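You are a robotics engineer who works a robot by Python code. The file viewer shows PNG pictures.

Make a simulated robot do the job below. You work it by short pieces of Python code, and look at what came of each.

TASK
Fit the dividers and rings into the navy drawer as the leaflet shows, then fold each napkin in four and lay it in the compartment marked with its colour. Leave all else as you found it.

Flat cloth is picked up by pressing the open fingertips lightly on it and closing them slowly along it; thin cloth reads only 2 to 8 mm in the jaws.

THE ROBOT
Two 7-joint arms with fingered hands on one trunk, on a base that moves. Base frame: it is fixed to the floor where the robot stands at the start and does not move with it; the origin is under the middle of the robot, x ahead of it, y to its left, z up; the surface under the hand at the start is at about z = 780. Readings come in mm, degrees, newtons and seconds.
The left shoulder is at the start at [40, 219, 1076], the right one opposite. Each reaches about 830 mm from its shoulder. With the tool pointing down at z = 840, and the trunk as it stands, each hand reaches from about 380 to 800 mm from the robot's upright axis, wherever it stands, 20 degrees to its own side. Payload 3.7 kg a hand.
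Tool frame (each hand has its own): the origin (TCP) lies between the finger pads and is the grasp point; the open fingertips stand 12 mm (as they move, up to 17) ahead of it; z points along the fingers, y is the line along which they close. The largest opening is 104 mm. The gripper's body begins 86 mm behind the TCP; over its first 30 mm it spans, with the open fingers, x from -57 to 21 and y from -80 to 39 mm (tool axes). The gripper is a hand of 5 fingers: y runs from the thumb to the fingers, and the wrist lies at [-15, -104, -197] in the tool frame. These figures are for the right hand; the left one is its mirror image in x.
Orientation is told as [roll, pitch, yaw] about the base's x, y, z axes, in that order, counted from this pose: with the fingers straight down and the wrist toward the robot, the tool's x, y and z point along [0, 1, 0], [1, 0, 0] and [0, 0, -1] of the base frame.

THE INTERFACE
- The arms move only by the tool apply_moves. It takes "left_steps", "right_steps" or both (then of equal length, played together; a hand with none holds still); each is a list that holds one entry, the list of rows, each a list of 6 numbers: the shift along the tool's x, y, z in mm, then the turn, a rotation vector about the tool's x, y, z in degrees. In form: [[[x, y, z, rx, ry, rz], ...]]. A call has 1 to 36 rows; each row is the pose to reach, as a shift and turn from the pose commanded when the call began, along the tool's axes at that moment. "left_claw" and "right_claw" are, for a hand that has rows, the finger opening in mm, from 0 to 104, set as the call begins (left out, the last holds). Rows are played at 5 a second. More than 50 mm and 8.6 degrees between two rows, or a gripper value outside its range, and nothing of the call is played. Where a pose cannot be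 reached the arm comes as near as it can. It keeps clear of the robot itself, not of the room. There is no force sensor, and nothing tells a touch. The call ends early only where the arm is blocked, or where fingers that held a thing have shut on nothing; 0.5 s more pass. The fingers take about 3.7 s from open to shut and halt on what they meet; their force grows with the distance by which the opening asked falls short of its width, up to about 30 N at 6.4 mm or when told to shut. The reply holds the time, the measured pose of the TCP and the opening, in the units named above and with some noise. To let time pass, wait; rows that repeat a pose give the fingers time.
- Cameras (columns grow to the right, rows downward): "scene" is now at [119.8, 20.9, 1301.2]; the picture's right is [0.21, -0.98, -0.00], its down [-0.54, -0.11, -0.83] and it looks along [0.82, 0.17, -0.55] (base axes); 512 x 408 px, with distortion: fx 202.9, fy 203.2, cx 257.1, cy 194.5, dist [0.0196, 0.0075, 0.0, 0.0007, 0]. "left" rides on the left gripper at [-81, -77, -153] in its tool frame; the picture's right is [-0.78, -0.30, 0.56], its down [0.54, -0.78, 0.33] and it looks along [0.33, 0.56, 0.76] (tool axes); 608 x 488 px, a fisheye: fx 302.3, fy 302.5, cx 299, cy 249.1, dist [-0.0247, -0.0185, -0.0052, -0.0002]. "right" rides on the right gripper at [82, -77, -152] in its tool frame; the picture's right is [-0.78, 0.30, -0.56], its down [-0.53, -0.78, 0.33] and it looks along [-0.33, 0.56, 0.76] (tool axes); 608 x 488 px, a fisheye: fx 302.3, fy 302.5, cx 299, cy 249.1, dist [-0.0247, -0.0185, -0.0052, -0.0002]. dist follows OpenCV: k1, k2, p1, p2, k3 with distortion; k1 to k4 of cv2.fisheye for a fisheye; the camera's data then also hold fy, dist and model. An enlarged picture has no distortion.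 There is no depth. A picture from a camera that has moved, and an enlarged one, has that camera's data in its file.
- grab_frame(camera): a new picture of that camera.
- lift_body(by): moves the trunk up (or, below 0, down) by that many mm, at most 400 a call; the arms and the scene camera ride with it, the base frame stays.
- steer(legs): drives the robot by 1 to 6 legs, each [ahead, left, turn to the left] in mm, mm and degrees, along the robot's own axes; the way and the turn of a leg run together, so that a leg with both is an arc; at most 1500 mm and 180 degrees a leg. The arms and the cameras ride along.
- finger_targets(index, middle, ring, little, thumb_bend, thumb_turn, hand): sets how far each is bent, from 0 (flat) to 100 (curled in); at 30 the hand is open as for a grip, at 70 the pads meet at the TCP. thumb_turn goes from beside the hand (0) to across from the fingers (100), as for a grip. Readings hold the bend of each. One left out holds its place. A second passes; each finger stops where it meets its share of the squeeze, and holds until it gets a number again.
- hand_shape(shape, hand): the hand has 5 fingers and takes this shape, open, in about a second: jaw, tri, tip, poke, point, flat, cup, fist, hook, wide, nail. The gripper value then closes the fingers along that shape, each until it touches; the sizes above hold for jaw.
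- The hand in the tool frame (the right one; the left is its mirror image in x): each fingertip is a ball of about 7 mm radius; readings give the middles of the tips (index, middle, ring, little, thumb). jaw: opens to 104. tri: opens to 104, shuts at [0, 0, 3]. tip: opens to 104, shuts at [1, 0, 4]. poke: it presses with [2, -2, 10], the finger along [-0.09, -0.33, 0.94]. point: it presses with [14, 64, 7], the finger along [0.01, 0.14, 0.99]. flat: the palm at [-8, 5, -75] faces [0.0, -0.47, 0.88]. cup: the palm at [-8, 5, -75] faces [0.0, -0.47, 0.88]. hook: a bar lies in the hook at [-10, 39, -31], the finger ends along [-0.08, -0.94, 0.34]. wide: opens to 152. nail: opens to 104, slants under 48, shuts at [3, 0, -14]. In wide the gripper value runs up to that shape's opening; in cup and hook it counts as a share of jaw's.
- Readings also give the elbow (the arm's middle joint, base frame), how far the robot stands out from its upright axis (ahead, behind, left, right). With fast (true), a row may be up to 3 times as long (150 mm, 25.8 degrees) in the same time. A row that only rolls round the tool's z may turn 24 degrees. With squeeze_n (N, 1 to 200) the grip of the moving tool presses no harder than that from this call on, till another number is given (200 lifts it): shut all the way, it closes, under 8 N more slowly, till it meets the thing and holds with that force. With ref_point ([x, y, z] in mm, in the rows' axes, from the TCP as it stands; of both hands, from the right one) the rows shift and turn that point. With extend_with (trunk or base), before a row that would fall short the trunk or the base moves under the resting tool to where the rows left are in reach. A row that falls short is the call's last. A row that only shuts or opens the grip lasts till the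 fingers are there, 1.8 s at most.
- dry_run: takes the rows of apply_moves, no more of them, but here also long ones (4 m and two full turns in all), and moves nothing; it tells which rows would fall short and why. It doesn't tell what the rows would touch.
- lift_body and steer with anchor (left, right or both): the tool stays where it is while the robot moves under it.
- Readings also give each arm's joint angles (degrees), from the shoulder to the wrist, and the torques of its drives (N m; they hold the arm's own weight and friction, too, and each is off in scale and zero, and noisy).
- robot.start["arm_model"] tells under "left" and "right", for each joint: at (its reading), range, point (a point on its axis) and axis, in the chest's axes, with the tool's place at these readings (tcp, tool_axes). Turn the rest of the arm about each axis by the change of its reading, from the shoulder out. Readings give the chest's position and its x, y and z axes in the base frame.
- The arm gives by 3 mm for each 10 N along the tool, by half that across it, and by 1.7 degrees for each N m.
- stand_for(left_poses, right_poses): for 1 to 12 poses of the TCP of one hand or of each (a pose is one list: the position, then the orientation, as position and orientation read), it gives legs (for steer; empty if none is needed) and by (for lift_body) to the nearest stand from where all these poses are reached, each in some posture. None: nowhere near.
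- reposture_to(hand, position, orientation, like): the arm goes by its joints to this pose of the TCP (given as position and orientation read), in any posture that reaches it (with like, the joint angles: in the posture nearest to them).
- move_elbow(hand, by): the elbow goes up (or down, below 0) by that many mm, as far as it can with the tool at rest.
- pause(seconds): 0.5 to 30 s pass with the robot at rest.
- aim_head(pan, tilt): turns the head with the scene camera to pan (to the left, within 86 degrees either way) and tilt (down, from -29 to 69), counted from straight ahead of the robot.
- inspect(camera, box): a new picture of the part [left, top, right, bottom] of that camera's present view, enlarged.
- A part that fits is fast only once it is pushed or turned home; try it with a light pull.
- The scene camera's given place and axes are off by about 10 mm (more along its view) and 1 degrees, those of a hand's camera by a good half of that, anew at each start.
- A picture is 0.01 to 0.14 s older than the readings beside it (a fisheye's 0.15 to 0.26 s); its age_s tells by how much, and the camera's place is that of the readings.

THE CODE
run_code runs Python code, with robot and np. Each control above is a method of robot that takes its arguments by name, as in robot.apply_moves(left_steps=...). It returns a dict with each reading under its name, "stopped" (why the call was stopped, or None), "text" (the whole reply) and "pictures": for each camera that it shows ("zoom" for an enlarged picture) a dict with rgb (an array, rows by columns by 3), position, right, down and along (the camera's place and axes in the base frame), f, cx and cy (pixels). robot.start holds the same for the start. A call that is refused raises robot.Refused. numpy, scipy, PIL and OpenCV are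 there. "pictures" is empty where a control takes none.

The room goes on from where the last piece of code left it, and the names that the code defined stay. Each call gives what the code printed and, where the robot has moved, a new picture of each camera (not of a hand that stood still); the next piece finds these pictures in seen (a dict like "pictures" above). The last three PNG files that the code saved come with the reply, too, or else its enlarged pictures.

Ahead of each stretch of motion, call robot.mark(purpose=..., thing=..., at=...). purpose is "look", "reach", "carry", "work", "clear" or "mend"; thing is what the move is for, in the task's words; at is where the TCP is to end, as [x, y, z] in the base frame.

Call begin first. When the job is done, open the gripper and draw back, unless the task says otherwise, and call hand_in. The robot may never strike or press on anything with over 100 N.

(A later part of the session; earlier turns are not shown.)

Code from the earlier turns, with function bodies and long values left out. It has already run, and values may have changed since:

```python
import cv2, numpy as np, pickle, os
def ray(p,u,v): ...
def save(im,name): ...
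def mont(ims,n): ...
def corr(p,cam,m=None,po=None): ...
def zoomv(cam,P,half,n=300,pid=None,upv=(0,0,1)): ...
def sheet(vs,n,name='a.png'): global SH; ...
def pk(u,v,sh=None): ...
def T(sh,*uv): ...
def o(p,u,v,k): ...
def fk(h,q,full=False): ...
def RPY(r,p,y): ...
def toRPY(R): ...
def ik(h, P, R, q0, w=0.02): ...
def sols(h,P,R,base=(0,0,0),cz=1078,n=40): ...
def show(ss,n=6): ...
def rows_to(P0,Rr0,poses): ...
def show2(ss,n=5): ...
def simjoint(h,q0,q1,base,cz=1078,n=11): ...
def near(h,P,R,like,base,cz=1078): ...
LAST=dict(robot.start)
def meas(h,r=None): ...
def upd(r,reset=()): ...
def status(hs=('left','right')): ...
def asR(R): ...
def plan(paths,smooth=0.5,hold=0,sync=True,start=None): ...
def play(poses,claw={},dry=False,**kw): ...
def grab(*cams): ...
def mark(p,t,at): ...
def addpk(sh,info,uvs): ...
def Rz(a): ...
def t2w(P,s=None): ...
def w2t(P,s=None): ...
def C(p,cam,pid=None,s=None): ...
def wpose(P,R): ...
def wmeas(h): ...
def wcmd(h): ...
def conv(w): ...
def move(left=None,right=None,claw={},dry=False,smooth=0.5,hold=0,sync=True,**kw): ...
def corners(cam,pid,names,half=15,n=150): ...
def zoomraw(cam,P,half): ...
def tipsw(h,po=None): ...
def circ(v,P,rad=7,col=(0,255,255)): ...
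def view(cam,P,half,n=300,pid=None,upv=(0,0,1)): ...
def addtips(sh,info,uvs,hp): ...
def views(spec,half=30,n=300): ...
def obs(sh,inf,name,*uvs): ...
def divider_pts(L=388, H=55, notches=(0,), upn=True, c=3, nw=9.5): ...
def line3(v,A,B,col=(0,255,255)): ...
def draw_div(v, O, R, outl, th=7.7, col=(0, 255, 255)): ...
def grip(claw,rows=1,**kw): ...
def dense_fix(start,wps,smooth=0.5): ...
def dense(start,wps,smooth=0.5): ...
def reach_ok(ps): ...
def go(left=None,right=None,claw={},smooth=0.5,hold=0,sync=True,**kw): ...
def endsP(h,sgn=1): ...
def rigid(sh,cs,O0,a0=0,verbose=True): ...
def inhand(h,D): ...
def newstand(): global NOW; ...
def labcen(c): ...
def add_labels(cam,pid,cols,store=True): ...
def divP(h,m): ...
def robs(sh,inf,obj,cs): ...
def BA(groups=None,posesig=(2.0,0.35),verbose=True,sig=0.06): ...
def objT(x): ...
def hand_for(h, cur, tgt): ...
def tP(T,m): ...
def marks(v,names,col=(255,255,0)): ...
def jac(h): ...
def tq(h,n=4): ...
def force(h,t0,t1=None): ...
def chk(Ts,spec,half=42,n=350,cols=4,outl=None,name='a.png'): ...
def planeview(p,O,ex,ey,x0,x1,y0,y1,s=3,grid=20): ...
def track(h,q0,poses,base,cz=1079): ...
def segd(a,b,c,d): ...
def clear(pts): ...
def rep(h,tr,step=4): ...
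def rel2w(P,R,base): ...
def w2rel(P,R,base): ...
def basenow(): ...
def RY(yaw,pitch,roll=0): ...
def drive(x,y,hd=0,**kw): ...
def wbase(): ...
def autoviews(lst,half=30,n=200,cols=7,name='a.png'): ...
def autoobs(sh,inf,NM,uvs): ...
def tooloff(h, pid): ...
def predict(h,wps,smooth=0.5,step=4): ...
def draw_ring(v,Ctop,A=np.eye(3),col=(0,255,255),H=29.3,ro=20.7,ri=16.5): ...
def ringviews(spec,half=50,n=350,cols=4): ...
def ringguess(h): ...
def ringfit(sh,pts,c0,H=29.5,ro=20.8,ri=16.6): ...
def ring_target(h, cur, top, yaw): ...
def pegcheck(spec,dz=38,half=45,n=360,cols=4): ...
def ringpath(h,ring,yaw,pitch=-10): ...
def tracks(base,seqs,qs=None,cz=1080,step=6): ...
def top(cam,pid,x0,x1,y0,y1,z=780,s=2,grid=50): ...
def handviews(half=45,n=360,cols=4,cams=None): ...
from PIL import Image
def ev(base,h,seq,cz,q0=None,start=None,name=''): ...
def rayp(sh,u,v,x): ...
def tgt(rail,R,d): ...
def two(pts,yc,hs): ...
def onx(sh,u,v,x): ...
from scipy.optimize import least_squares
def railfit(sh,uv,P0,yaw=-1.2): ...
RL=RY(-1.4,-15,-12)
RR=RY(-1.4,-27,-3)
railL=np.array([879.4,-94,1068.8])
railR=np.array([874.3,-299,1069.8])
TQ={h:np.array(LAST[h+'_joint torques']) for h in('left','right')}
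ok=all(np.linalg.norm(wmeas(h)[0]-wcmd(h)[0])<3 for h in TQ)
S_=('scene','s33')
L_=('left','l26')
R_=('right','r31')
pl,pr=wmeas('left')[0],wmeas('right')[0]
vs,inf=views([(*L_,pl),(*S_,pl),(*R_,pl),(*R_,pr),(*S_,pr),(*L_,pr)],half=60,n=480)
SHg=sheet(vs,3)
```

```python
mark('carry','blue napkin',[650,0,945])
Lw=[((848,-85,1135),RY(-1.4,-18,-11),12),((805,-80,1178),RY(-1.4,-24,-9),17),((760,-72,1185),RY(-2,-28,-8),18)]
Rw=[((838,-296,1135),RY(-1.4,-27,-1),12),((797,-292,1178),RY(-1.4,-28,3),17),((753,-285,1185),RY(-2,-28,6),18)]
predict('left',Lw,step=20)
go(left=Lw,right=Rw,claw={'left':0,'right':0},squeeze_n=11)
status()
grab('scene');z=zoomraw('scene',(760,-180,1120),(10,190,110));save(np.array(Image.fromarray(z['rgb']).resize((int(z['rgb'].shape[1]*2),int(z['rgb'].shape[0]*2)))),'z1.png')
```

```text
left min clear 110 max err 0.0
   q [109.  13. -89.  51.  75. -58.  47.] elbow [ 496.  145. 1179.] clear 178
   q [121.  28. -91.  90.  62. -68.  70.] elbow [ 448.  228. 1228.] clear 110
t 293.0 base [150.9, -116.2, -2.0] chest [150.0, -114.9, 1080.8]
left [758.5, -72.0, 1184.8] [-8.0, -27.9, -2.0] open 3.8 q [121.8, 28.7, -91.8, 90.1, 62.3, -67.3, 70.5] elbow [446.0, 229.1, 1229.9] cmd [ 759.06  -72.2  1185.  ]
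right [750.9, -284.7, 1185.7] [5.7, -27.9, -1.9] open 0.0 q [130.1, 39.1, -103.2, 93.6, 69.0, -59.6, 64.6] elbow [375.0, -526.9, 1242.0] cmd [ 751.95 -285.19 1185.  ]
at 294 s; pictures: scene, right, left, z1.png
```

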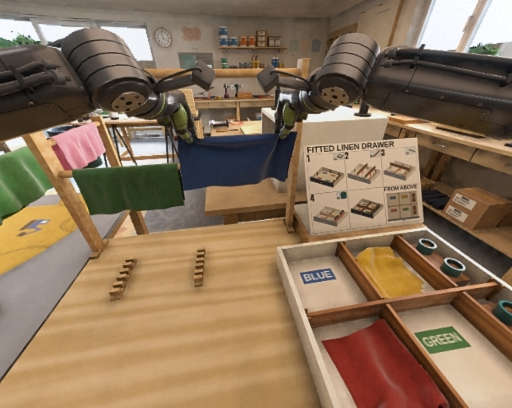

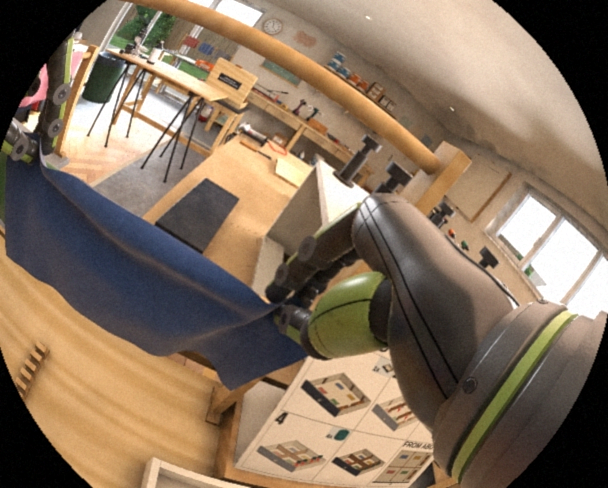

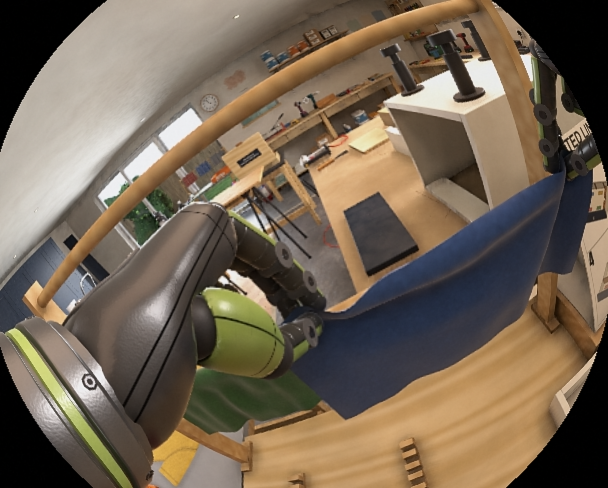

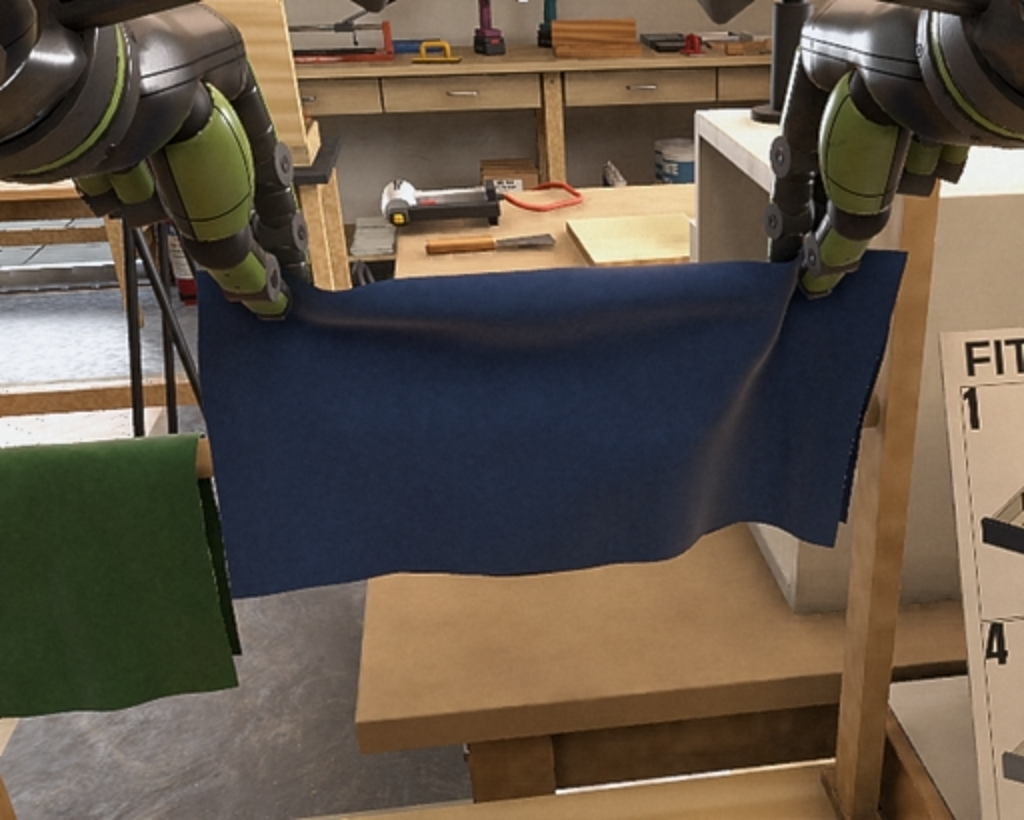

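```python
mark('carry','blue napkin',[650,5,945])
drive(15.5,-109.5,4.8)
upd(robot.aim_head(pan=0,tilt=45))
status()
yc=5;hs=107.5
L1,R1=two([(648,1010,-32,7,34),(648,948,-32,7,20)],yc,hs)
L2,R2=two([(622,924,-32,7,15),(585,898,-33,7,16),(490,820,-38,7,16),(465,805,-39,7,12)],yc,hs)
predict('left',L1+L2,step=8);predict('right',R1+R2,step=8)
```

```text
base [  13.7 -109.4    4.7]
t 298.3 base [11.9, -111.3, 4.6] chest [14.0, -109.4, 1080.7]
left [613.0, 4.6, 1185.0] [-8.0, -28.2, 4.7] open 3.8 q [121.8, 28.9, -91.8, 90.4, 62.1, -67.3, 70.6] elbow [267.1, 268.0, 1229.9] cmd [ 612.6    4.4 1185.3]
right [630.0, -208.0, 1185.5] [6.1, -28.2, 4.5] open 0.0 q [130.0, 39.4, -103.1, 94.0, 68.5, -59.3, 65.2] elbow [285.1, -494.0, 1240.9] cmd [ 629.6 -208.  1185.9]
left min clear 62 max err 0.0
   q [121.  29. -92.  91.  62. -67.  71.] elbow [ 268.  271. 1227.] clear 117
   q [  98.   48. -100.  100.   30.  -43.   80.] elbow [ 243.  352. 1107.] clear 63
   q [ 82.  57. -99. 117.   4. -50.  96.] elbow [ 203.  381. 1051.] clear 90
   q [  64.   63. -103.  129.  -28.  -60.  110.] elbow [ 154.  398. 1004.] clear 144
   q [  62.   64. -103.  130.  -31.  -61.  111.] elbow [ 149.  399. 1001.] clear 150
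right min clear 460 max err 0.0
   q [ 130.   39. -103.   94.   68.  -59.   66.] elbow [ 288. -492. 1241.] clear 595
   q [ 108.   23. -112.   99.   30.  -65.  106.] elbow [ 366. -409. 1164.] clear 463
   q [  99.   23. -118.  114.   14.  -81.  120.] elbow [ 376. -406. 1114.] clear 461
   q [  86.   16. -127.  123.   -2. -104.  130.] elbow [ 384. -369. 1044.] clear 476
   q [  84.   15. -128.  124.   -3. -106.  131.] elbow [ 384. -364. 1036.] clear 478
at 299 s; pictures: scene, right, left
```

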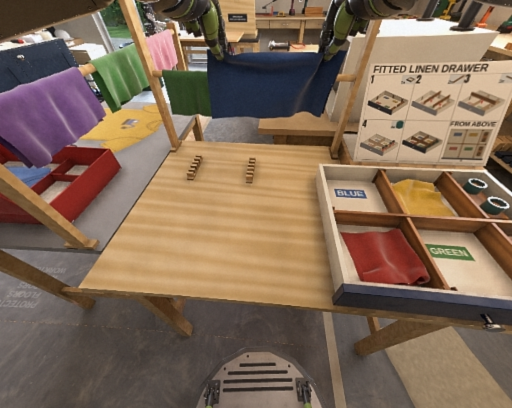

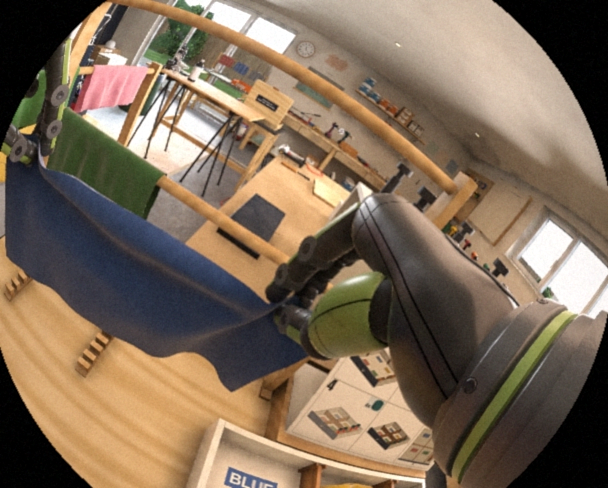

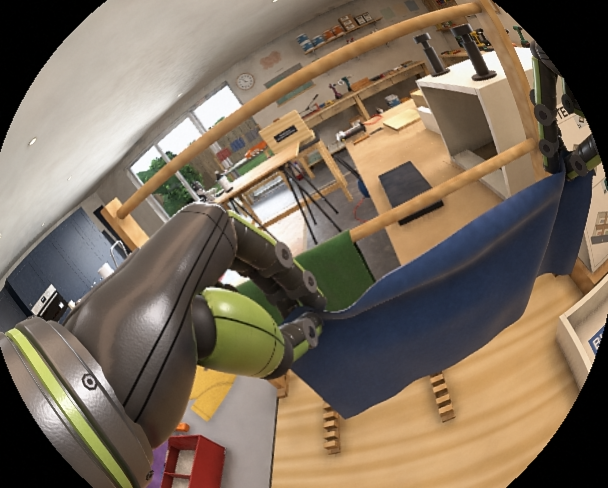

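```python
mark('work','blue napkin',[462,5,805])
L1,R1=two([(645,1010,-32,7,34),(645,952,-32,7,20),(622,927,-32,7,15),(583,902,-33,7,16),(488,820,-38,7,16),(462,805,-39,7,12)],yc,hs)
go(left=L1,right=R1)
status()
S_=('scene','s34');L_=('left','l27');R_=('right','r32')
grab('scene','left','right')
save(top(*S_,400,700,-200,200,z=782,s=3,grid=50),'a.png')
```

```text
t 305.6 base [12.0, -111.3, 4.6] chest [13.5, -108.4, 1081.5]
left [462.3, 112.2, 804.6] [-7.3, -38.7, 0.1] open 3.6 q [60.3, 64.0, -101.9, 129.6, -31.2, -60.3, 110.7] elbow [146.1, 398.9, 998.9] cmd [461.15 112.45 805.  ]
right [462.3, -102.9, 804.6] [7.1, -39.1, -0.1] open 0.0 q [83.3, 15.1, -127.5, 123.5, -4.3, -106.5, 130.2] elbow [382.0, -366.1, 1031.9] cmd [ 461.04 -102.55  805.  ]
at 306 s; pictures: scene, right, left, a.png
```

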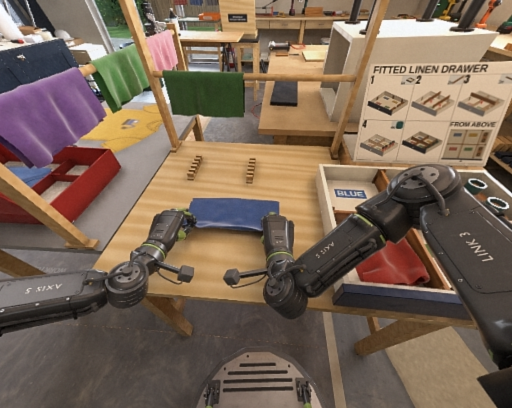

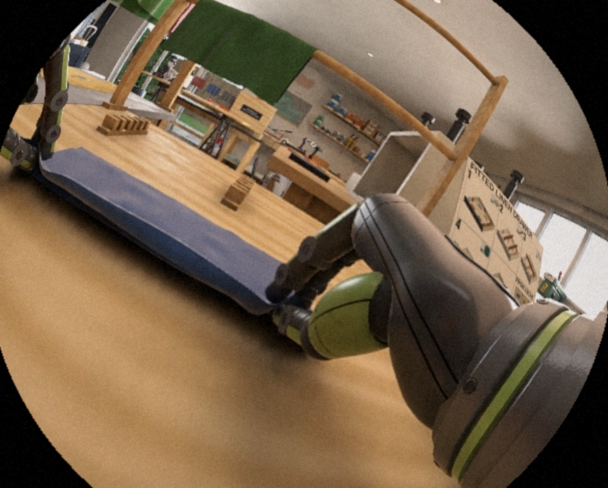

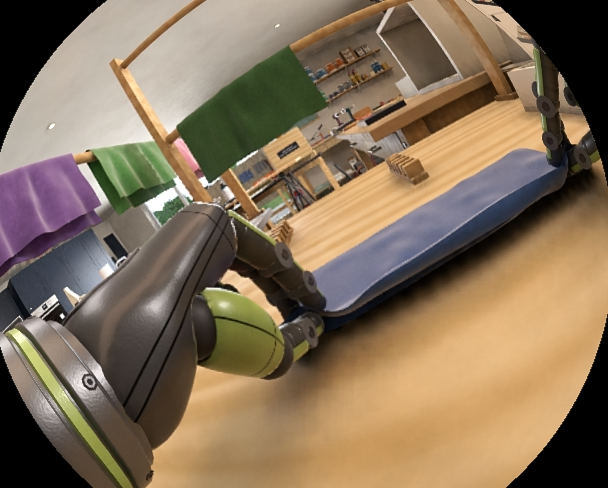

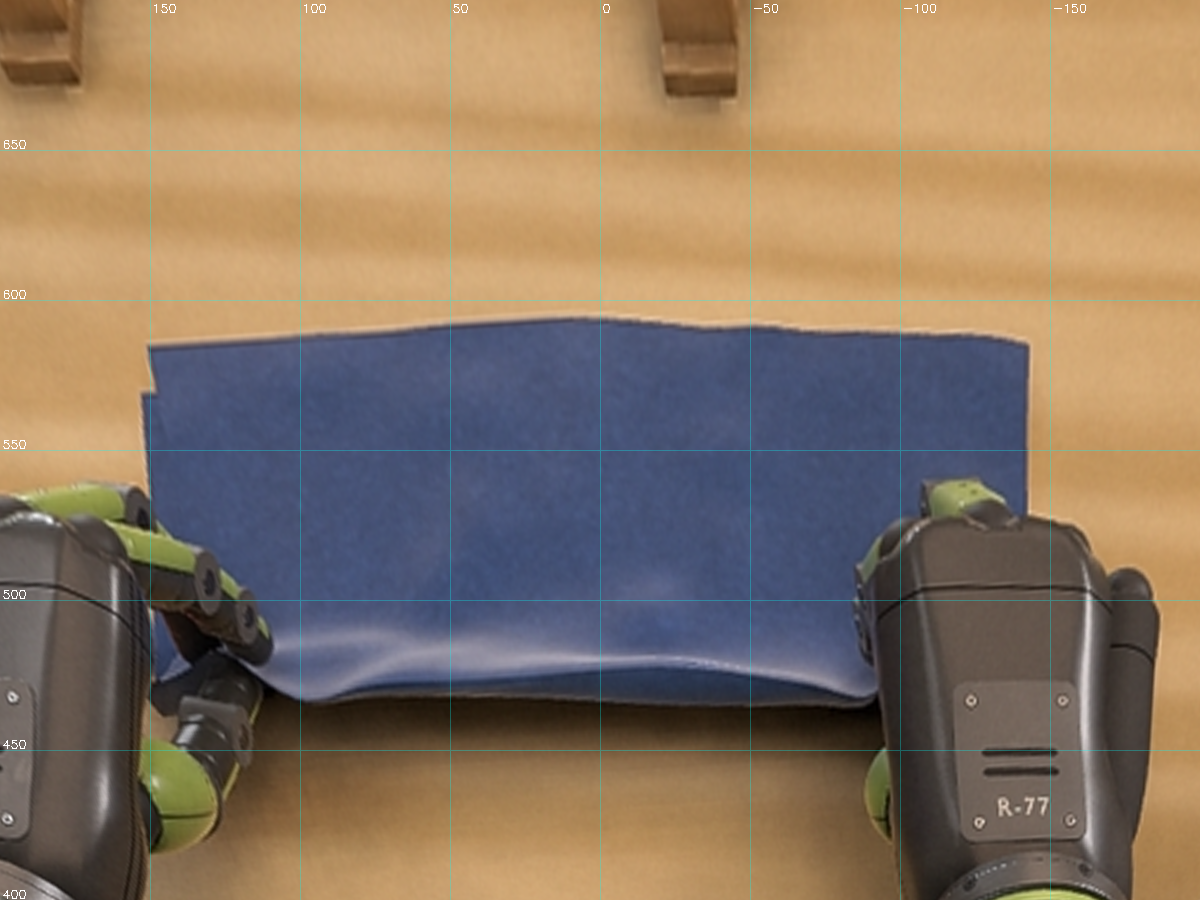

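```python
PL,RLc=wcmd('left');PR,RRc=wcmd('right')
Lw=[(PL,RLc,-3),(PL-45*RLc[:,2],RLc,12),((455,190,920),RY(-10,-30,-7),20)]
Rw=[(PR,RRc,-3),(PR-45*RRc[:,2],RRc,12),((455,-105,880),RY(15,-28,5),20)]
Rw2=[((505,-45,880),RY(60,-10,0),25,8),((521,3,835),RY(90,0),20,8),((521,3,790),RY(90,0),20,8)]
predict('right',Rw+Rw2)
mark('clear','blue napkin',[455,-105,880])
go(left=Lw,right=Rw,claw={'left':26,'right':26},sync=False)
status()
S_=('scene','s35');L_=('left','l28');R_=('right','r33')
grab('scene','left','right')
save(mont([top(*S_,400,660,-200,200,z=782,s=2.5,grid=50),top(*L_,400,660,-200,200,z=782,s=2.5,grid=50)],1),'a.png')
```

```text
right min clear 420 max err 0.0
   q [  84.   15. -127.  124.   -4. -107.  130.] elbow [ 382. -365. 1033.] clear 479
   q [  84.   15. -127.  126.   -3. -109.  129.] elbow [ 383. -366. 1037.] clear 482
   q [  95.   23. -122.  136.    6.  -97.  123.] elbow [ 377. -408. 1093.] clear 505
   q [ 111.   31. -124.  124.   24.  -45.   98.] elbow [ 349. -449. 1169.] clear 510
   q [ 110.   21. -123.   96.  105.  -20.    3.] elbow [ 365. -398. 1173.] clear 474
   q [  91.   12. -106.   71.  120.  -44.  -40.] elbow [ 388. -345. 1081.] clear 420
   q [  89.   11. -107.   70.  119.  -42.  -41.] elbow [ 388. -342. 1069.] clear 421
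t 310.4 base [12.0, -111.3, 4.6] chest [13.2, -108.4, 1079.7]
left [454.3, 189.8, 919.5] [-7.1, -30.3, -9.8] open 26.5 q [85.9, 87.9, -96.2, 131.9, 28.4, -27.3, 67.5] elbow [40.0, 430.1, 1074.0] cmd [454.19 189.96 920.  ]
right [455.0, -105.5, 879.6] [5.2, -27.9, 14.9] open 26.8 q [101.4, 29.0, -120.2, 135.8, 12.6, -81.5, 117.9] elbow [363.0, -440.2, 1125.0] cmd [ 454.04 -105.04  880.  ]
at 310 s; pictures: scene, right, left, a.png
```

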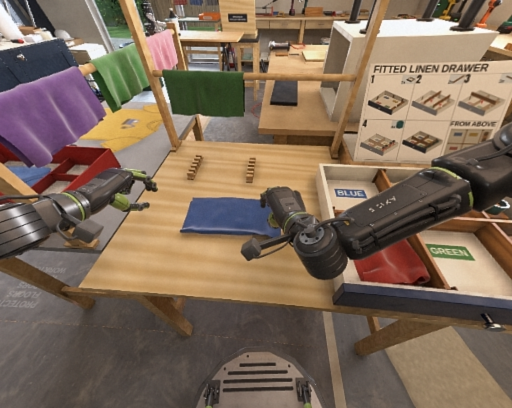

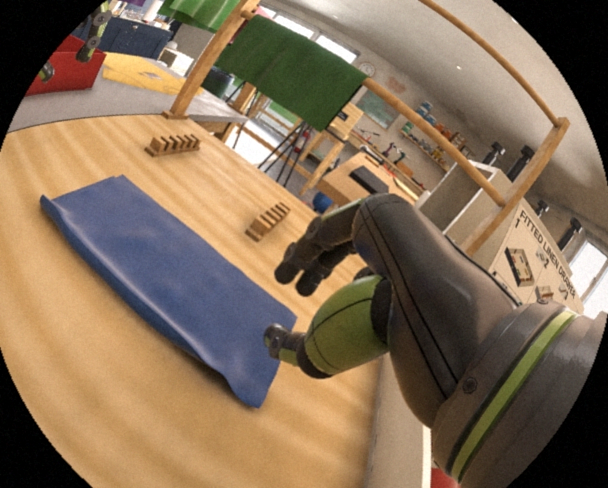

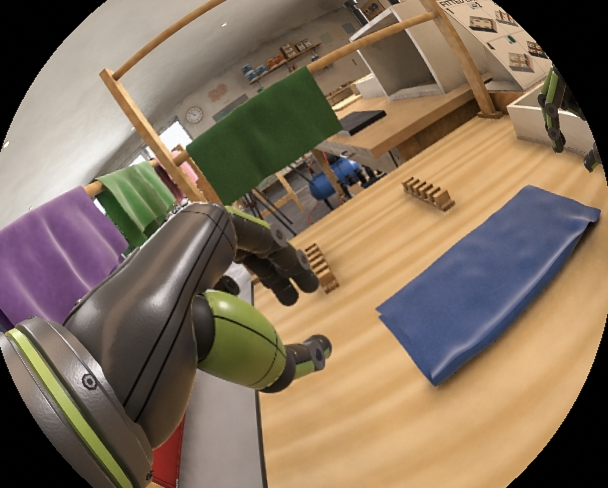

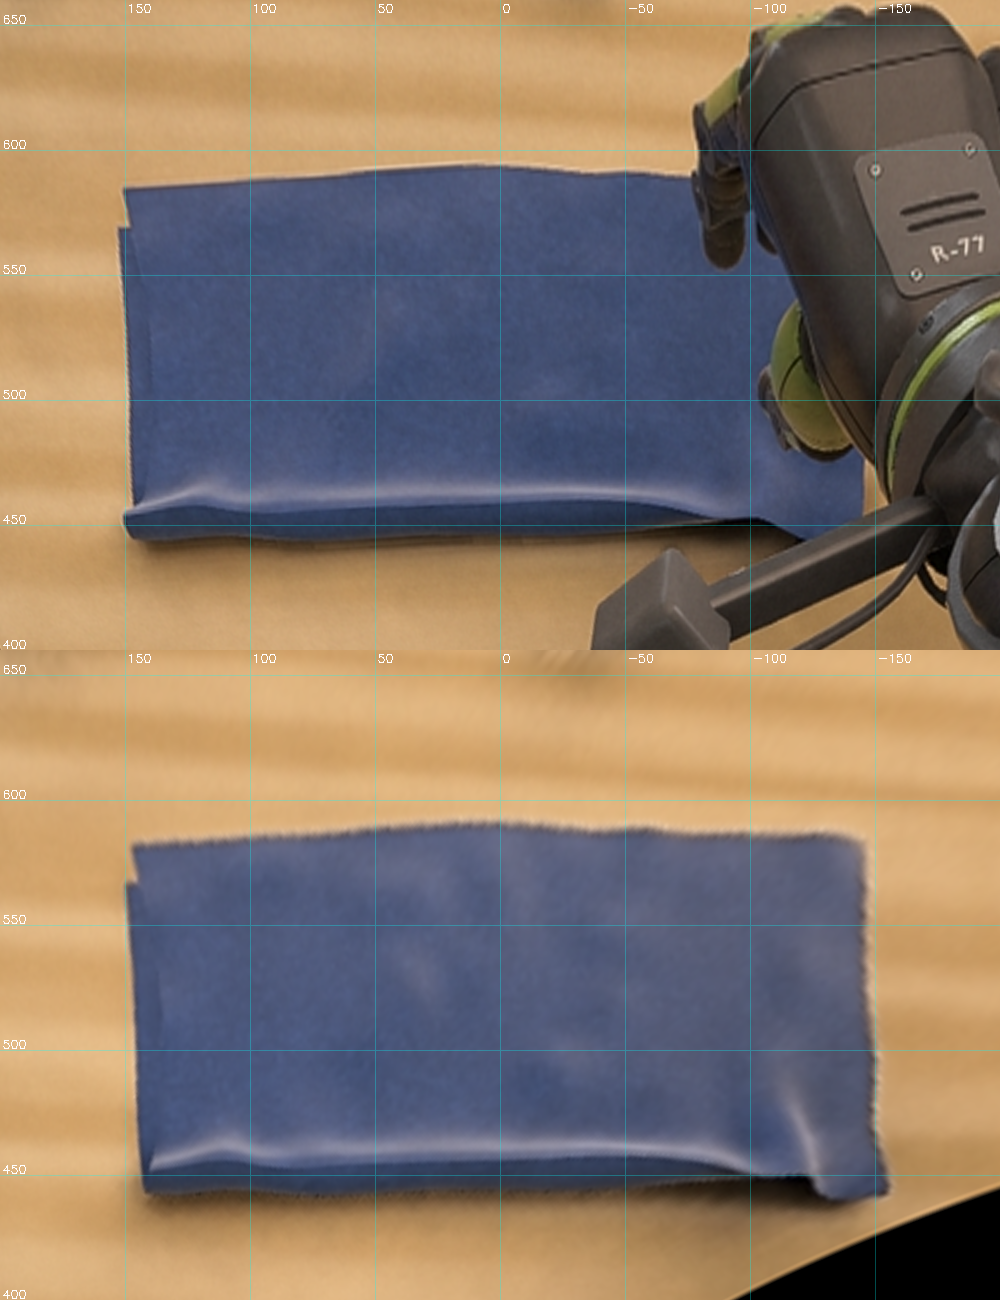

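```python
R90=RY(89,0);p=np.array([519,2.5])
mark('reach','blue napkin',[*p,790])
go(right=[((503,-45,880),RY(60,-10,0),25,8),((*p,835),R90,20,8),((*p,805),R90,12),((*p,805),R90,-1)],claw={'right':80})
TQ={'right':np.array(LAST['right_joint torques'])}
go(right=[((*p,789.5),R90,5)])
f=force('right',TQ['right']);print(np.round(f,1),wmeas('right')[0]);print(tipsw('right'))
if 4<f[2]<16:
    mark('work','blue napkin',[*p,790])
    grip({'right':0},rows=8,squeeze_n=14)
status();print(tipsw('right'))
S_=('scene','s36');R_=('right','r34')
SHg,INF=handviews(half=130,n=620,cols=3,cams=[(*R_,wmeas('right')[0]),(*S_,wmeas('right')[0]),(*L_,wmeas('right')[0])])
save(top(*S_,400,660,-200,200,z=782,s=3,grid=50),'b.png')
```

```text
[-0.1 -2.   5.3] [520.2    3.18 792.1 ]
[[512.01  50.76 788.6 ]
 [530.11  50.42 789.  ]
 [545.27  -4.89 847.79]
 [556.83  -5.33 853.35]
 [519.23 -44.4  788.95]]
t 320.1 base [12.0, -111.3, 4.6] chest [13.0, -108.5, 1080.8]
left [453.8, 189.8, 919.3] [-7.1, -30.3, -9.8] open 26.5 q [85.8, 87.9, -96.3, 131.9, 27.8, -27.3, 67.9] elbow [40.0, 430.0, 1074.0] cmd [454.19 189.96 920.  ]
right [519.5, 2.7, 792.6] [-0.3, 0.0, 88.8] open 0.0 q [105.4, 1.9, -137.2, 71.4, -11.9, 28.8, 113.6] elbow [378.8, -295.9, 1149.1] cmd [518.1    2.42 789.5 ]
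[[514.53   3.3  789.17]
 [528.59   5.71 788.24]
 [544.45  -3.02 858.23]
 [556.9   -3.97 864.19]
 [523.76  -9.9  789.22]]
at 320 s; pictures: scene, right, a.png, b.png
```

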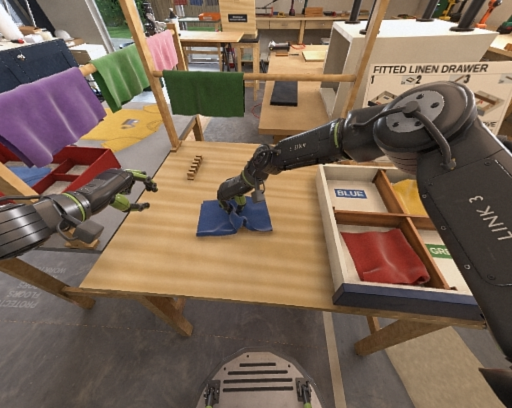

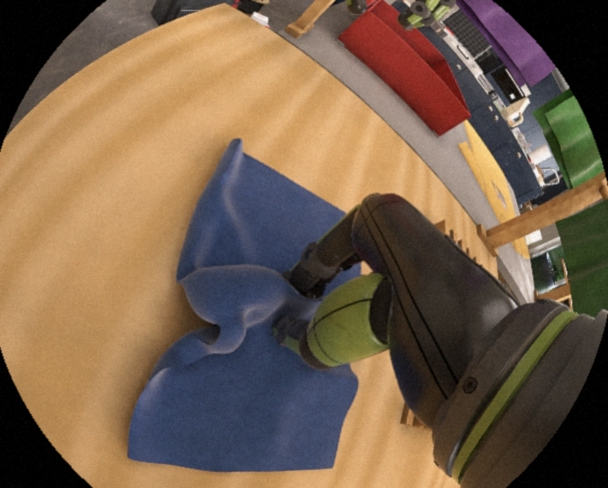

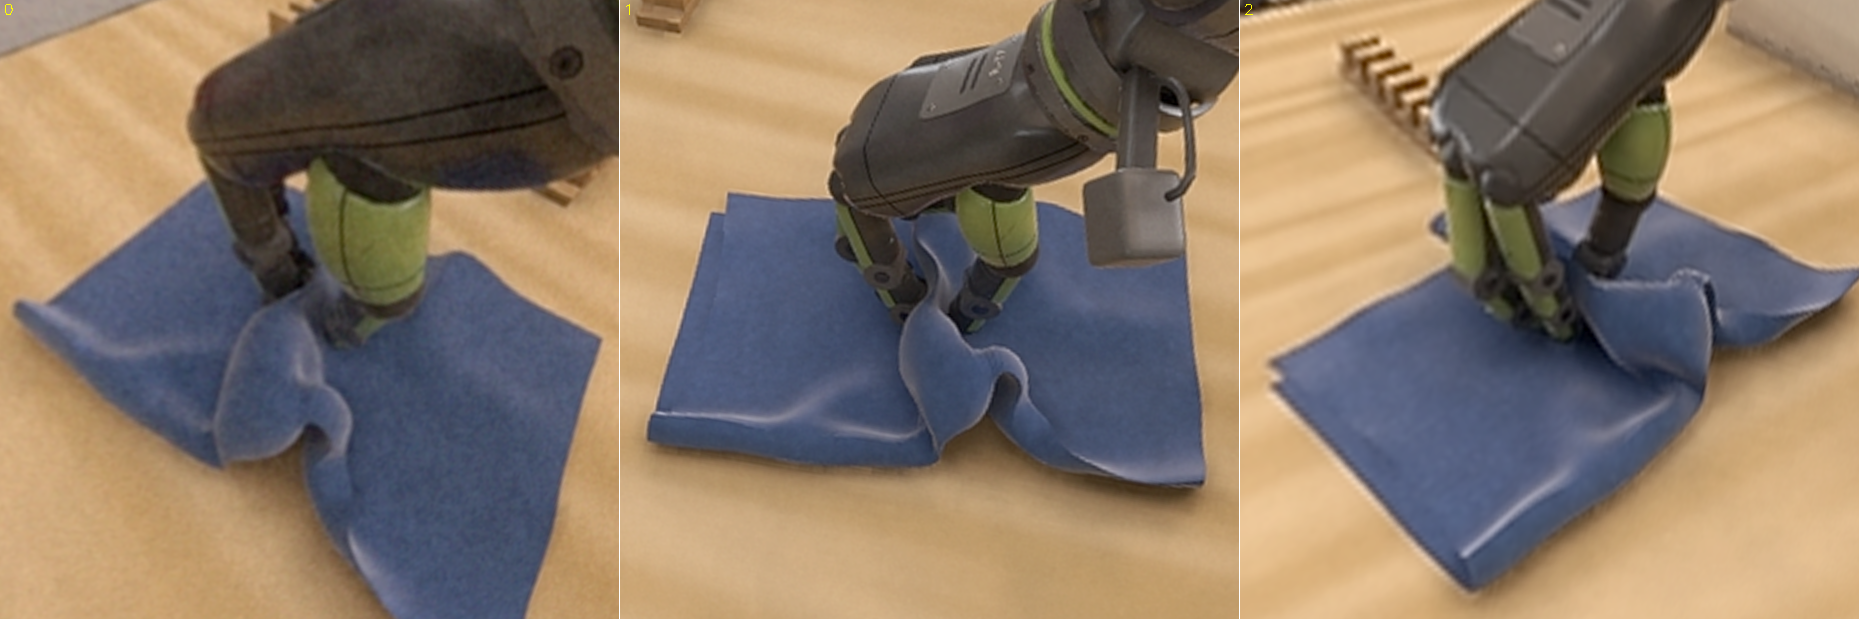

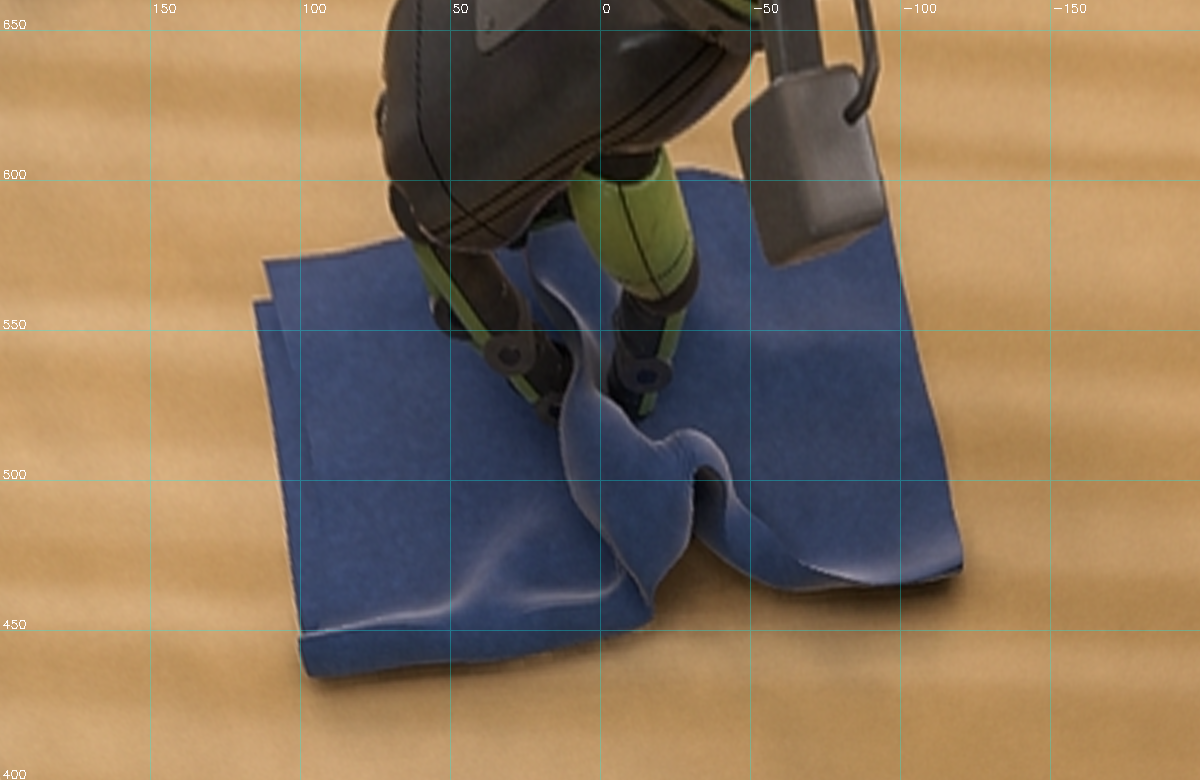

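```python
p3=lambda *a:np.array(a,float)
w=[((519,2.5,830),R90,10),((519,-5,930),R90,18),((515,-80,1005),RY(80,0),28),((470,-280,1015),RY(45,0),35),((445,-380,1000),RY(20,0),25)]
w2=[((448,-383,950),None,15),((555,-383,920),None,15),((605,-383,880),None,15),((632,-383,850),None,12),((645,-383,828),RY(22,0),10)]
predict('right',w+w2,step=4)
print(reach_ok(plan({'right':conv(w+w2)})))
print(reach_ok(plan({'right':conv(w)})))
```

```text
right min clear 420 max err 83.5
   q [ 105.    2. -137.   71.  -12.   29.  114.] elbow [ 379. -296. 1149.] clear 421
   q [ 110.    3. -137.   73.  -11.   32.  116.] elbow [ 372. -299. 1176.] clear 420
   q [ 118.    4. -136.   75.  -10.   38.  119.] elbow [ 356. -309. 1218.] clear 431
   q [ 130.   11. -137.   82.   -8.   41.  124.] elbow [ 323. -350. 1270.] clear 482
   q [ 145.   27. -146.  101.  -20.   35.  142.] elbow [ 257. -443. 1306.] clear 589
   q [ 152.   55. -146.  109.  -48.   46.  166.] elbow [ 194. -566. 1243.] clear 706
   q [ 155.   75. -146.  105.  -58.   59.  166.] elbow [ 150. -621. 1159.] clear 706
   q [ 147.   77. -146.  106.  -62.   51.  166.] elbow [ 152. -625. 1138.] clear 706
   q [ 138.   66. -146.   97.  -56.   43.  166.] elbow [ 199. -598. 1174.] clear 706
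   q [ 130.   56. -146.   88.  -51.   36.  166.] elbow [ 244. -567. 1187.] clear 706
   q [ 122.   49. -146.   81.  -48.   30.  166.] elbow [ 281. -539. 1179.] clear 706
   q [ 115.   44. -146.   76.  -47.   25.  166.] elbow [ 306. -519. 1165.] clear 706
   q [ 114.   44. -146.   75.  -47.   24.  166.] elbow [ 310. -515. 1161.] clear 706
right hand would fall short: row 16, 17, 18, 19, 20, 21, 22, 23, 24, 25, 26, 27, 28, 29, 30, 31, 32, 33, 34, 35, 36 (row 16: joint 3, 7 at its end (1 is at the shoulder); short by 6.0 mm and 1.0 degrees; another posture of the arm reaches the last pose; with extend_with the robot looks for a place from which the rows are in reach)
right fingertips at the last pose, as now bent (base frame): [[643.0, -377.0, 824.0], [651.0, -389.0, 823.0], [650.0, -408.0, 893.0], [653.0, -420.0, 898.0], [634.0, -391.0, 824.0]]
False
right hand would fall short: row 21, 22, 23, 24, 25, 26 (row 21: joint 3, 7 at its end (1 is at the shoulder); short by 29.0 mm and 6.0 degrees; another posture of the arm reaches the last pose; with extend_with the robot looks for a place from which the rows are in reach)
right fingertips at the last pose, as now bent (base frame): [[443.0, -375.0, 996.0], [450.0, -387.0, 995.0], [449.0, -405.0, 1065.0], [452.0, -417.0, 1070.0], [434.0, -387.0, 996.0]]
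False
at 320 s; pictures: scene
```

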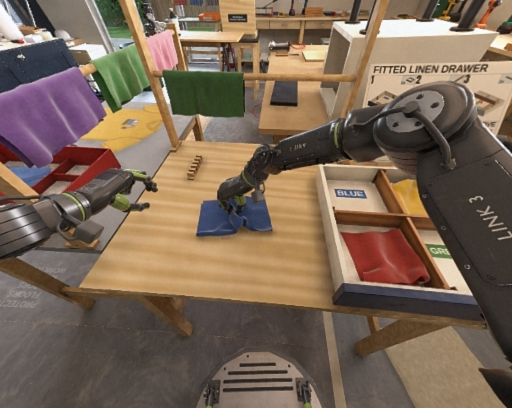

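```python
base=basenow();cz=LAST['chest position'][2]
def fkw(h,q):
    P,A_=fk(h,q);Rb=Rz(base[2]);return Rb@P+np.array([base[0],base[1],cz]),Rb@A_
wl=[((519,2.5,830),R90,10),((519,-3,960),R90,18)]
ps0=plan({'right':conv(wl)})['right']
q1=track('right',LAST['right_joint angles'],ps0,base,cz)[-1][0];print(np.round(q1))
Pt=w2t((445,-380,1000));Rt=RY(20,0)
Rb=Rz(base[2]);c=np.array([base[0],base[1],cz])
q2,e=ik('right',Rb.T@(Pt-c),Rb.T@Rt,[130,62,-116,108,95,-60,15]);print(np.round(q2),e)
off=fkw('right',q1)[0]-ps0[-1][0];print(off)
for s in np.linspace(0,1,11):
    q_=q1+(q2-q1)*s;P,A_=fkw('right',q_)
    print(round(s,1),np.round(P),'tilt',round(np.degrees(np.arccos(-A_[2,2]))),'yaw',round(np.degrees(np.arctan2(A_[1,1],A_[0,1]))),np.round(q_))
```

```text
[ 124.    4. -134.   73.   -8.   44.  121.]
[ 139.   81. -118.  124.   90.  -70.   29.] 1.9955518946344723e-05
[-0.01 -0.    0.  ]
code146:13: RuntimeWarning: invalid value encountered in arccos
  print(round(s,1),np.round(P),'tilt',round(np.degrees(np.arccos(-A_[2,2]))),'yaw',round(np.degrees(np.arctan2(A_[1,1],A_[0,1]))),np.round(q_))
Traceback (most recent call last):
  File "code146", line 13, in <module>
    print(round(s,1),np.round(P),'tilt',round(np.degrees(np.arccos(-A_[2,2]))),'yaw',round(np.degrees(np.arctan2(A_[1,1],A_[0,1]))),np.round(q_))
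                                        ~~~~~^^^^^^^^^^^^^^^^^^^^^^^^^^^^^^^^^
ValueError: cannot convert float NaN to integer
at 320 s; pictures: none, as the robot has not moved
```

```python
def show(qs):
    for q_ in qs:
        P,A_=fkw('right',q_)
        print(np.round(P),'tilt',round(np.degrees(np.arccos(np.clip(-A_[2,2],-1,1)))),np.round(A_[:,2],2),'yaw',round(np.degrees(np.arctan2(A_[1,1],A_[0,1]))),np.round(q_))
show([q1+(q2-q1)*s for s in np.linspace(0,1,11)])
```

```text
[518.  -3. 960.] tilt 0 [ 0. -0. -1.] yaw 89 [ 124.    4. -134.   73.   -8.   44.  121.]
[ 546.   -1. 1003.] tilt 15 [ 0.1   0.24 -0.97] yaw 84 [ 126.   12. -133.   78.    2.   33.  112.]
[ 579.  -18. 1049.] tilt 28 [ 0.23  0.4  -0.89] yaw 76 [ 127.   20. -131.   83.   11.   21.  103.]
[ 610.  -55. 1088.] tilt 37 [ 0.38  0.46 -0.8 ] yaw 66 [ 129.   27. -129.   88.   21.   10.   94.]
[ 634. -108. 1114.] tilt 42 [ 0.5   0.44 -0.75] yaw 54 [ 130.   35. -128.   93.   31.   -2.   85.]
[ 645. -170. 1123.] tilt 42 [ 0.57  0.35 -0.74] yaw 41 [ 132.   43. -126.   98.   41.  -13.   75.]
[ 638. -233. 1114.] tilt 39 [ 0.57  0.25 -0.78] yaw 28 [ 133.   50. -124.  103.   51.  -25.   66.]
[ 613. -288. 1092.] tilt 32 [ 0.5   0.15 -0.85] yaw 20 [ 135.   58. -123.  109.   61.  -36.   57.]
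[ 571. -331. 1061.] tilt 22 [ 0.37  0.08 -0.93] yaw 16 [ 136.   65. -121.  114.   71.  -47.   48.]
[ 513. -361. 1029.] tilt 11 [ 0.19  0.04 -0.98] yaw 16 [ 138.   73. -119.  119.   81.  -59.   38.]
[ 444. -380. 1000.] tilt 0 [-0.  0. -1.] yaw 20 [ 139.   81. -118.  124.   90.  -70.   29.]
at 320 s; pictures: none, as the robot has not moved
```

```python
w=[((519,2.5,830),R90,10),((522,-5,925),R90,18),((560,-100,965),R90,25),((598,-205,962),R90,20)]
w2=[((600,-260,950),None,15),((600,-345,920),None,15),((600,-395,880),None,15),((600,-420,850),None,12),((600,-435,828),RY(92,-4),10)]
predict('right',w+w2,step=6)
print(reach_ok(plan({'right':conv(w+w2)})))
mark('carry','blue napkin',[598,-205,962])
go(right=w)
upd(robot.aim_head(pan=-22,tilt=42))
status();print(tipsw('right'))
S_=('scene','s37');R_=('right','r35')
P=wmeas('right')[0]-[0,0,70]
SHg,INF=handviews(half=130,n=620,cols=3,cams=[(*R_,P),(*S_,P),(*L_,P)])
```

```text
right min clear 420 max err 0.0
   q [ 105.    2. -137.   71.  -12.   29.  114.] elbow [ 379. -296. 1149.] clear 421
   q [ 114.    3. -136.   74.  -10.   34.  117.] elbow [ 365. -304. 1196.] clear 425
   q [ 122.   11. -136.   73.  -10.   47.  116.] elbow [ 346. -348. 1235.] clear 488
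   q [ 121.   22. -137.   65.  -12.   60.  106.] elbow [ 342. -408. 1220.] clear 581
   q [ 119.   30. -139.   60.  -13.   67.   98.] elbow [ 335. -451. 1200.] clear 661
   q [ 115.   37. -140.   56.  -15.   72.   89.] elbow [ 327. -485. 1175.] clear 706
   q [ 107.   40. -140.   47.  -14.   75.   80.] elbow [ 329. -499. 1136.] clear 706
   q [  96.   39. -136.   33.  -10.   85.   70.] elbow [ 341. -490. 1091.] clear 706
True
t 326.6 base [12.0, -111.3, 4.6] chest [13.7, -108.7, 1080.3]
left [454.4, 189.6, 919.1] [-7.1, -30.3, -9.8] open 26.5 q [85.8, 87.9, -96.3, 131.9, 27.9, -27.3, 67.8] elbow [40.0, 430.0, 1074.0] cmd [454.19 189.96 920.  ]
right [597.9, -205.0, 961.2] [0.3, -0.1, 89.0] open 0.0 q [111.2, 29.6, -117.4, 60.9, -32.0, 67.8, 113.3] elbow [350.0, -443.1, 1172.9] cmd [ 596.99 -205.11  962.  ]
[[ 593.   -204.38  957.83]
 [ 607.04 -201.91  956.76]
 [ 623.66 -210.72 1026.56]
 [ 636.17 -211.64 1032.39]
 [ 602.28 -217.54  957.76]]
at 327 s; pictures: scene, right, a.png
```

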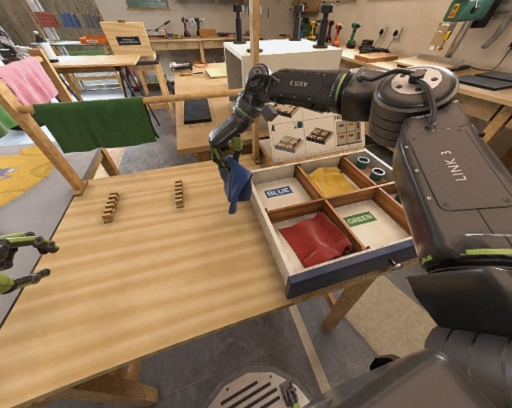

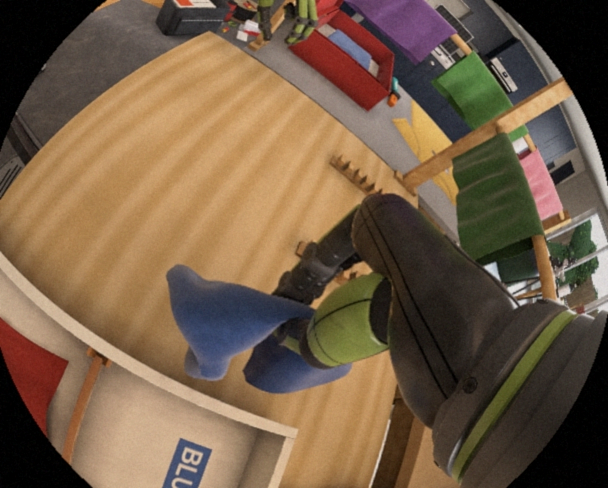

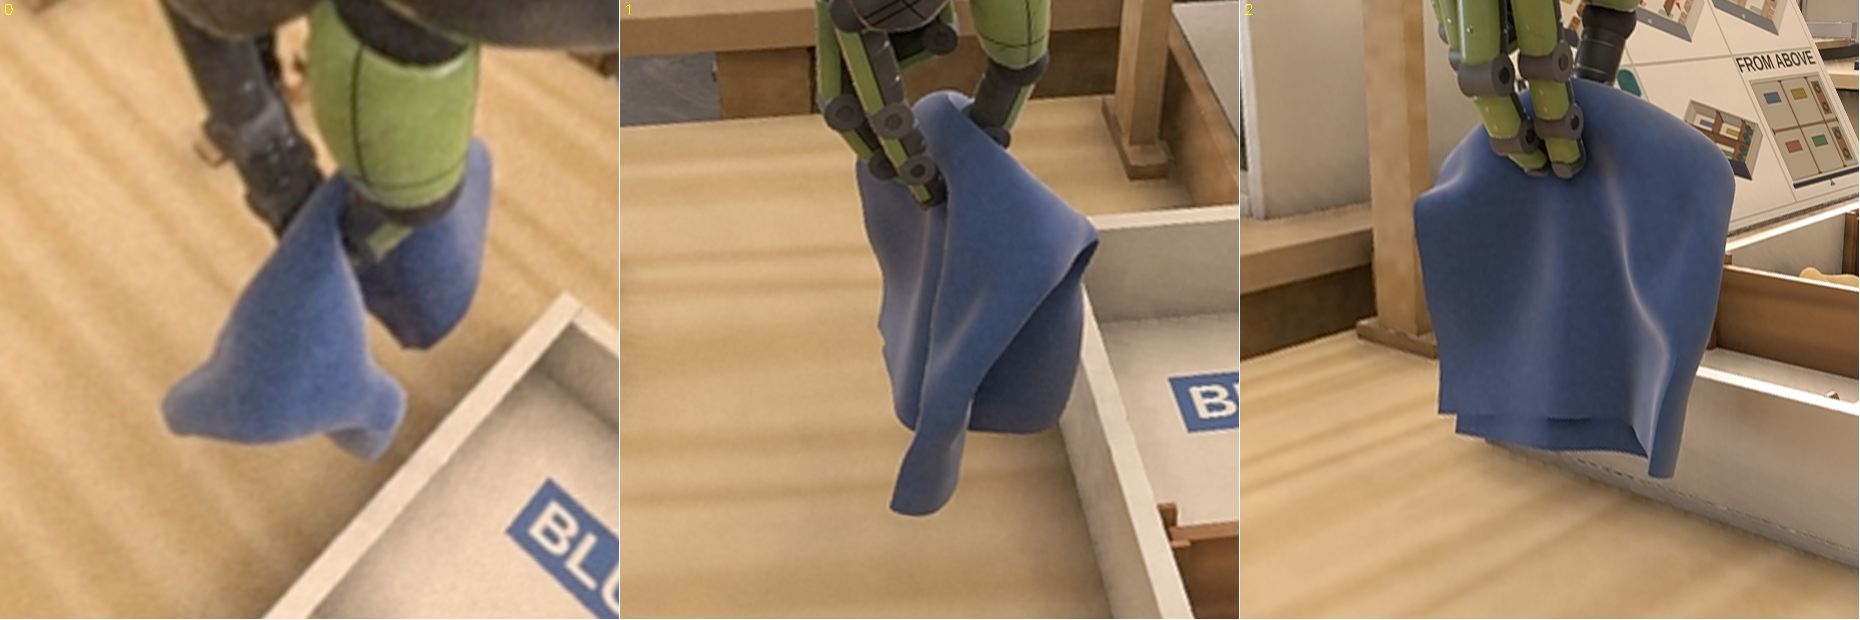

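```python
for nm,*uv in (('top crease corner',(165,415),(905,512),(1660,476)),('spine near end',(403,405),(1097,238),(1733,180)),('top free corner',(880,328),(1439,412)),('inner free',(884,345),(1456,433)),('spine far',(860,175),(1416,205)),('bottom crease?',(365,458),(1050,430)),('bottom free',(415,347),(905,425))):
    print(nm,T(SHg,*uv))
print(wmeas('right')[0])
```

```text
top crease corner (array([ 527.72, -182.11,  845.85]), [2.8, 2.7, 2.1])
spine near end (array([ 565.76, -267.77,  946.  ]), [11.5, 3.0, 13.7])
top free corner (array([ 651.04, -188.99,  838.15]), [0.8, 0.8])
inner free (array([ 643.97, -190.53,  831.  ]), [2.8, 2.8])
spine far (array([ 649.25, -180.59,  931.01]), [3.0, 3.0])
bottom crease? (array([ 582.39, -257.03,  829.32]), [1.0, 1.0])
bottom free (array([ 688.99, -214.47,  730.08]), [10.9, 10.9])
[ 598.91 -204.88  961.2 ]
at 327 s; pictures: none, as the robot has not moved
```

```python
Rb_=RY(68,0)
w=[((600,-220,948),Rb_,10,6),((601,-270,944),Rb_,14),((601,-325,925),Rb_,14)]
w2=[((601,-390,882),None,15),((601,-418,850),None,12),((601,-432,828),RY(72,-4),10)]
predict('right',w+w2,step=6)
mark('carry','blue napkin',[601,-432,828])
go(right=w)
status()
S_=('scene','s38');R_=('right','r36')
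P=wmeas('right')[0]-[0,-25,55]
SHg,INF=handviews(half=120,n=620,cols=3,cams=[(*R_,P),(*S_,P),(*L_,P)])
```

```text
right min clear 606 max err 0.0
   q [ 112.   30. -118.   62.  -32.   67.  115.] elbow [ 348. -446. 1176.] clear 606
   q [ 118.   39. -126.   75.  -37.   52.  132.] elbow [ 318. -492. 1187.] clear 661
   q [ 115.   47. -126.   72.  -37.   56.  122.] elbow [ 300. -527. 1164.] clear 706
   q [ 108.   52. -125.   66.  -35.   58.  110.] elbow [ 292. -546. 1132.] clear 706
   q [  98.   53. -120.   56.  -29.   63.   95.] elbow [ 295. -548. 1097.] clear 706
   q [  98.   53. -120.   56.  -29.   63.   95.] elbow [ 295. -548. 1097.] clear 706
t 329.5 base [12.0, -111.3, 4.6] chest [13.5, -109.0, 1080.6]
left [454.3, 189.4, 919.4] [-7.0, -30.3, -9.8] open 26.5 q [85.8, 87.9, -96.3, 131.9, 27.7, -27.3, 67.9] elbow [40.0, 430.1, 1074.8] cmd [454.19 189.96 920.  ]
right [601.4, -325.9, 924.5] [0.2, -0.1, 68.1] open 0.0 q [113.4, 47.0, -123.0, 71.7, -39.2, 56.8, 123.6] elbow [301.9, -527.0, 1160.1] cmd [ 599.93 -325.12  925.  ]
at 332 s; pictures: scene, right, a.png
```

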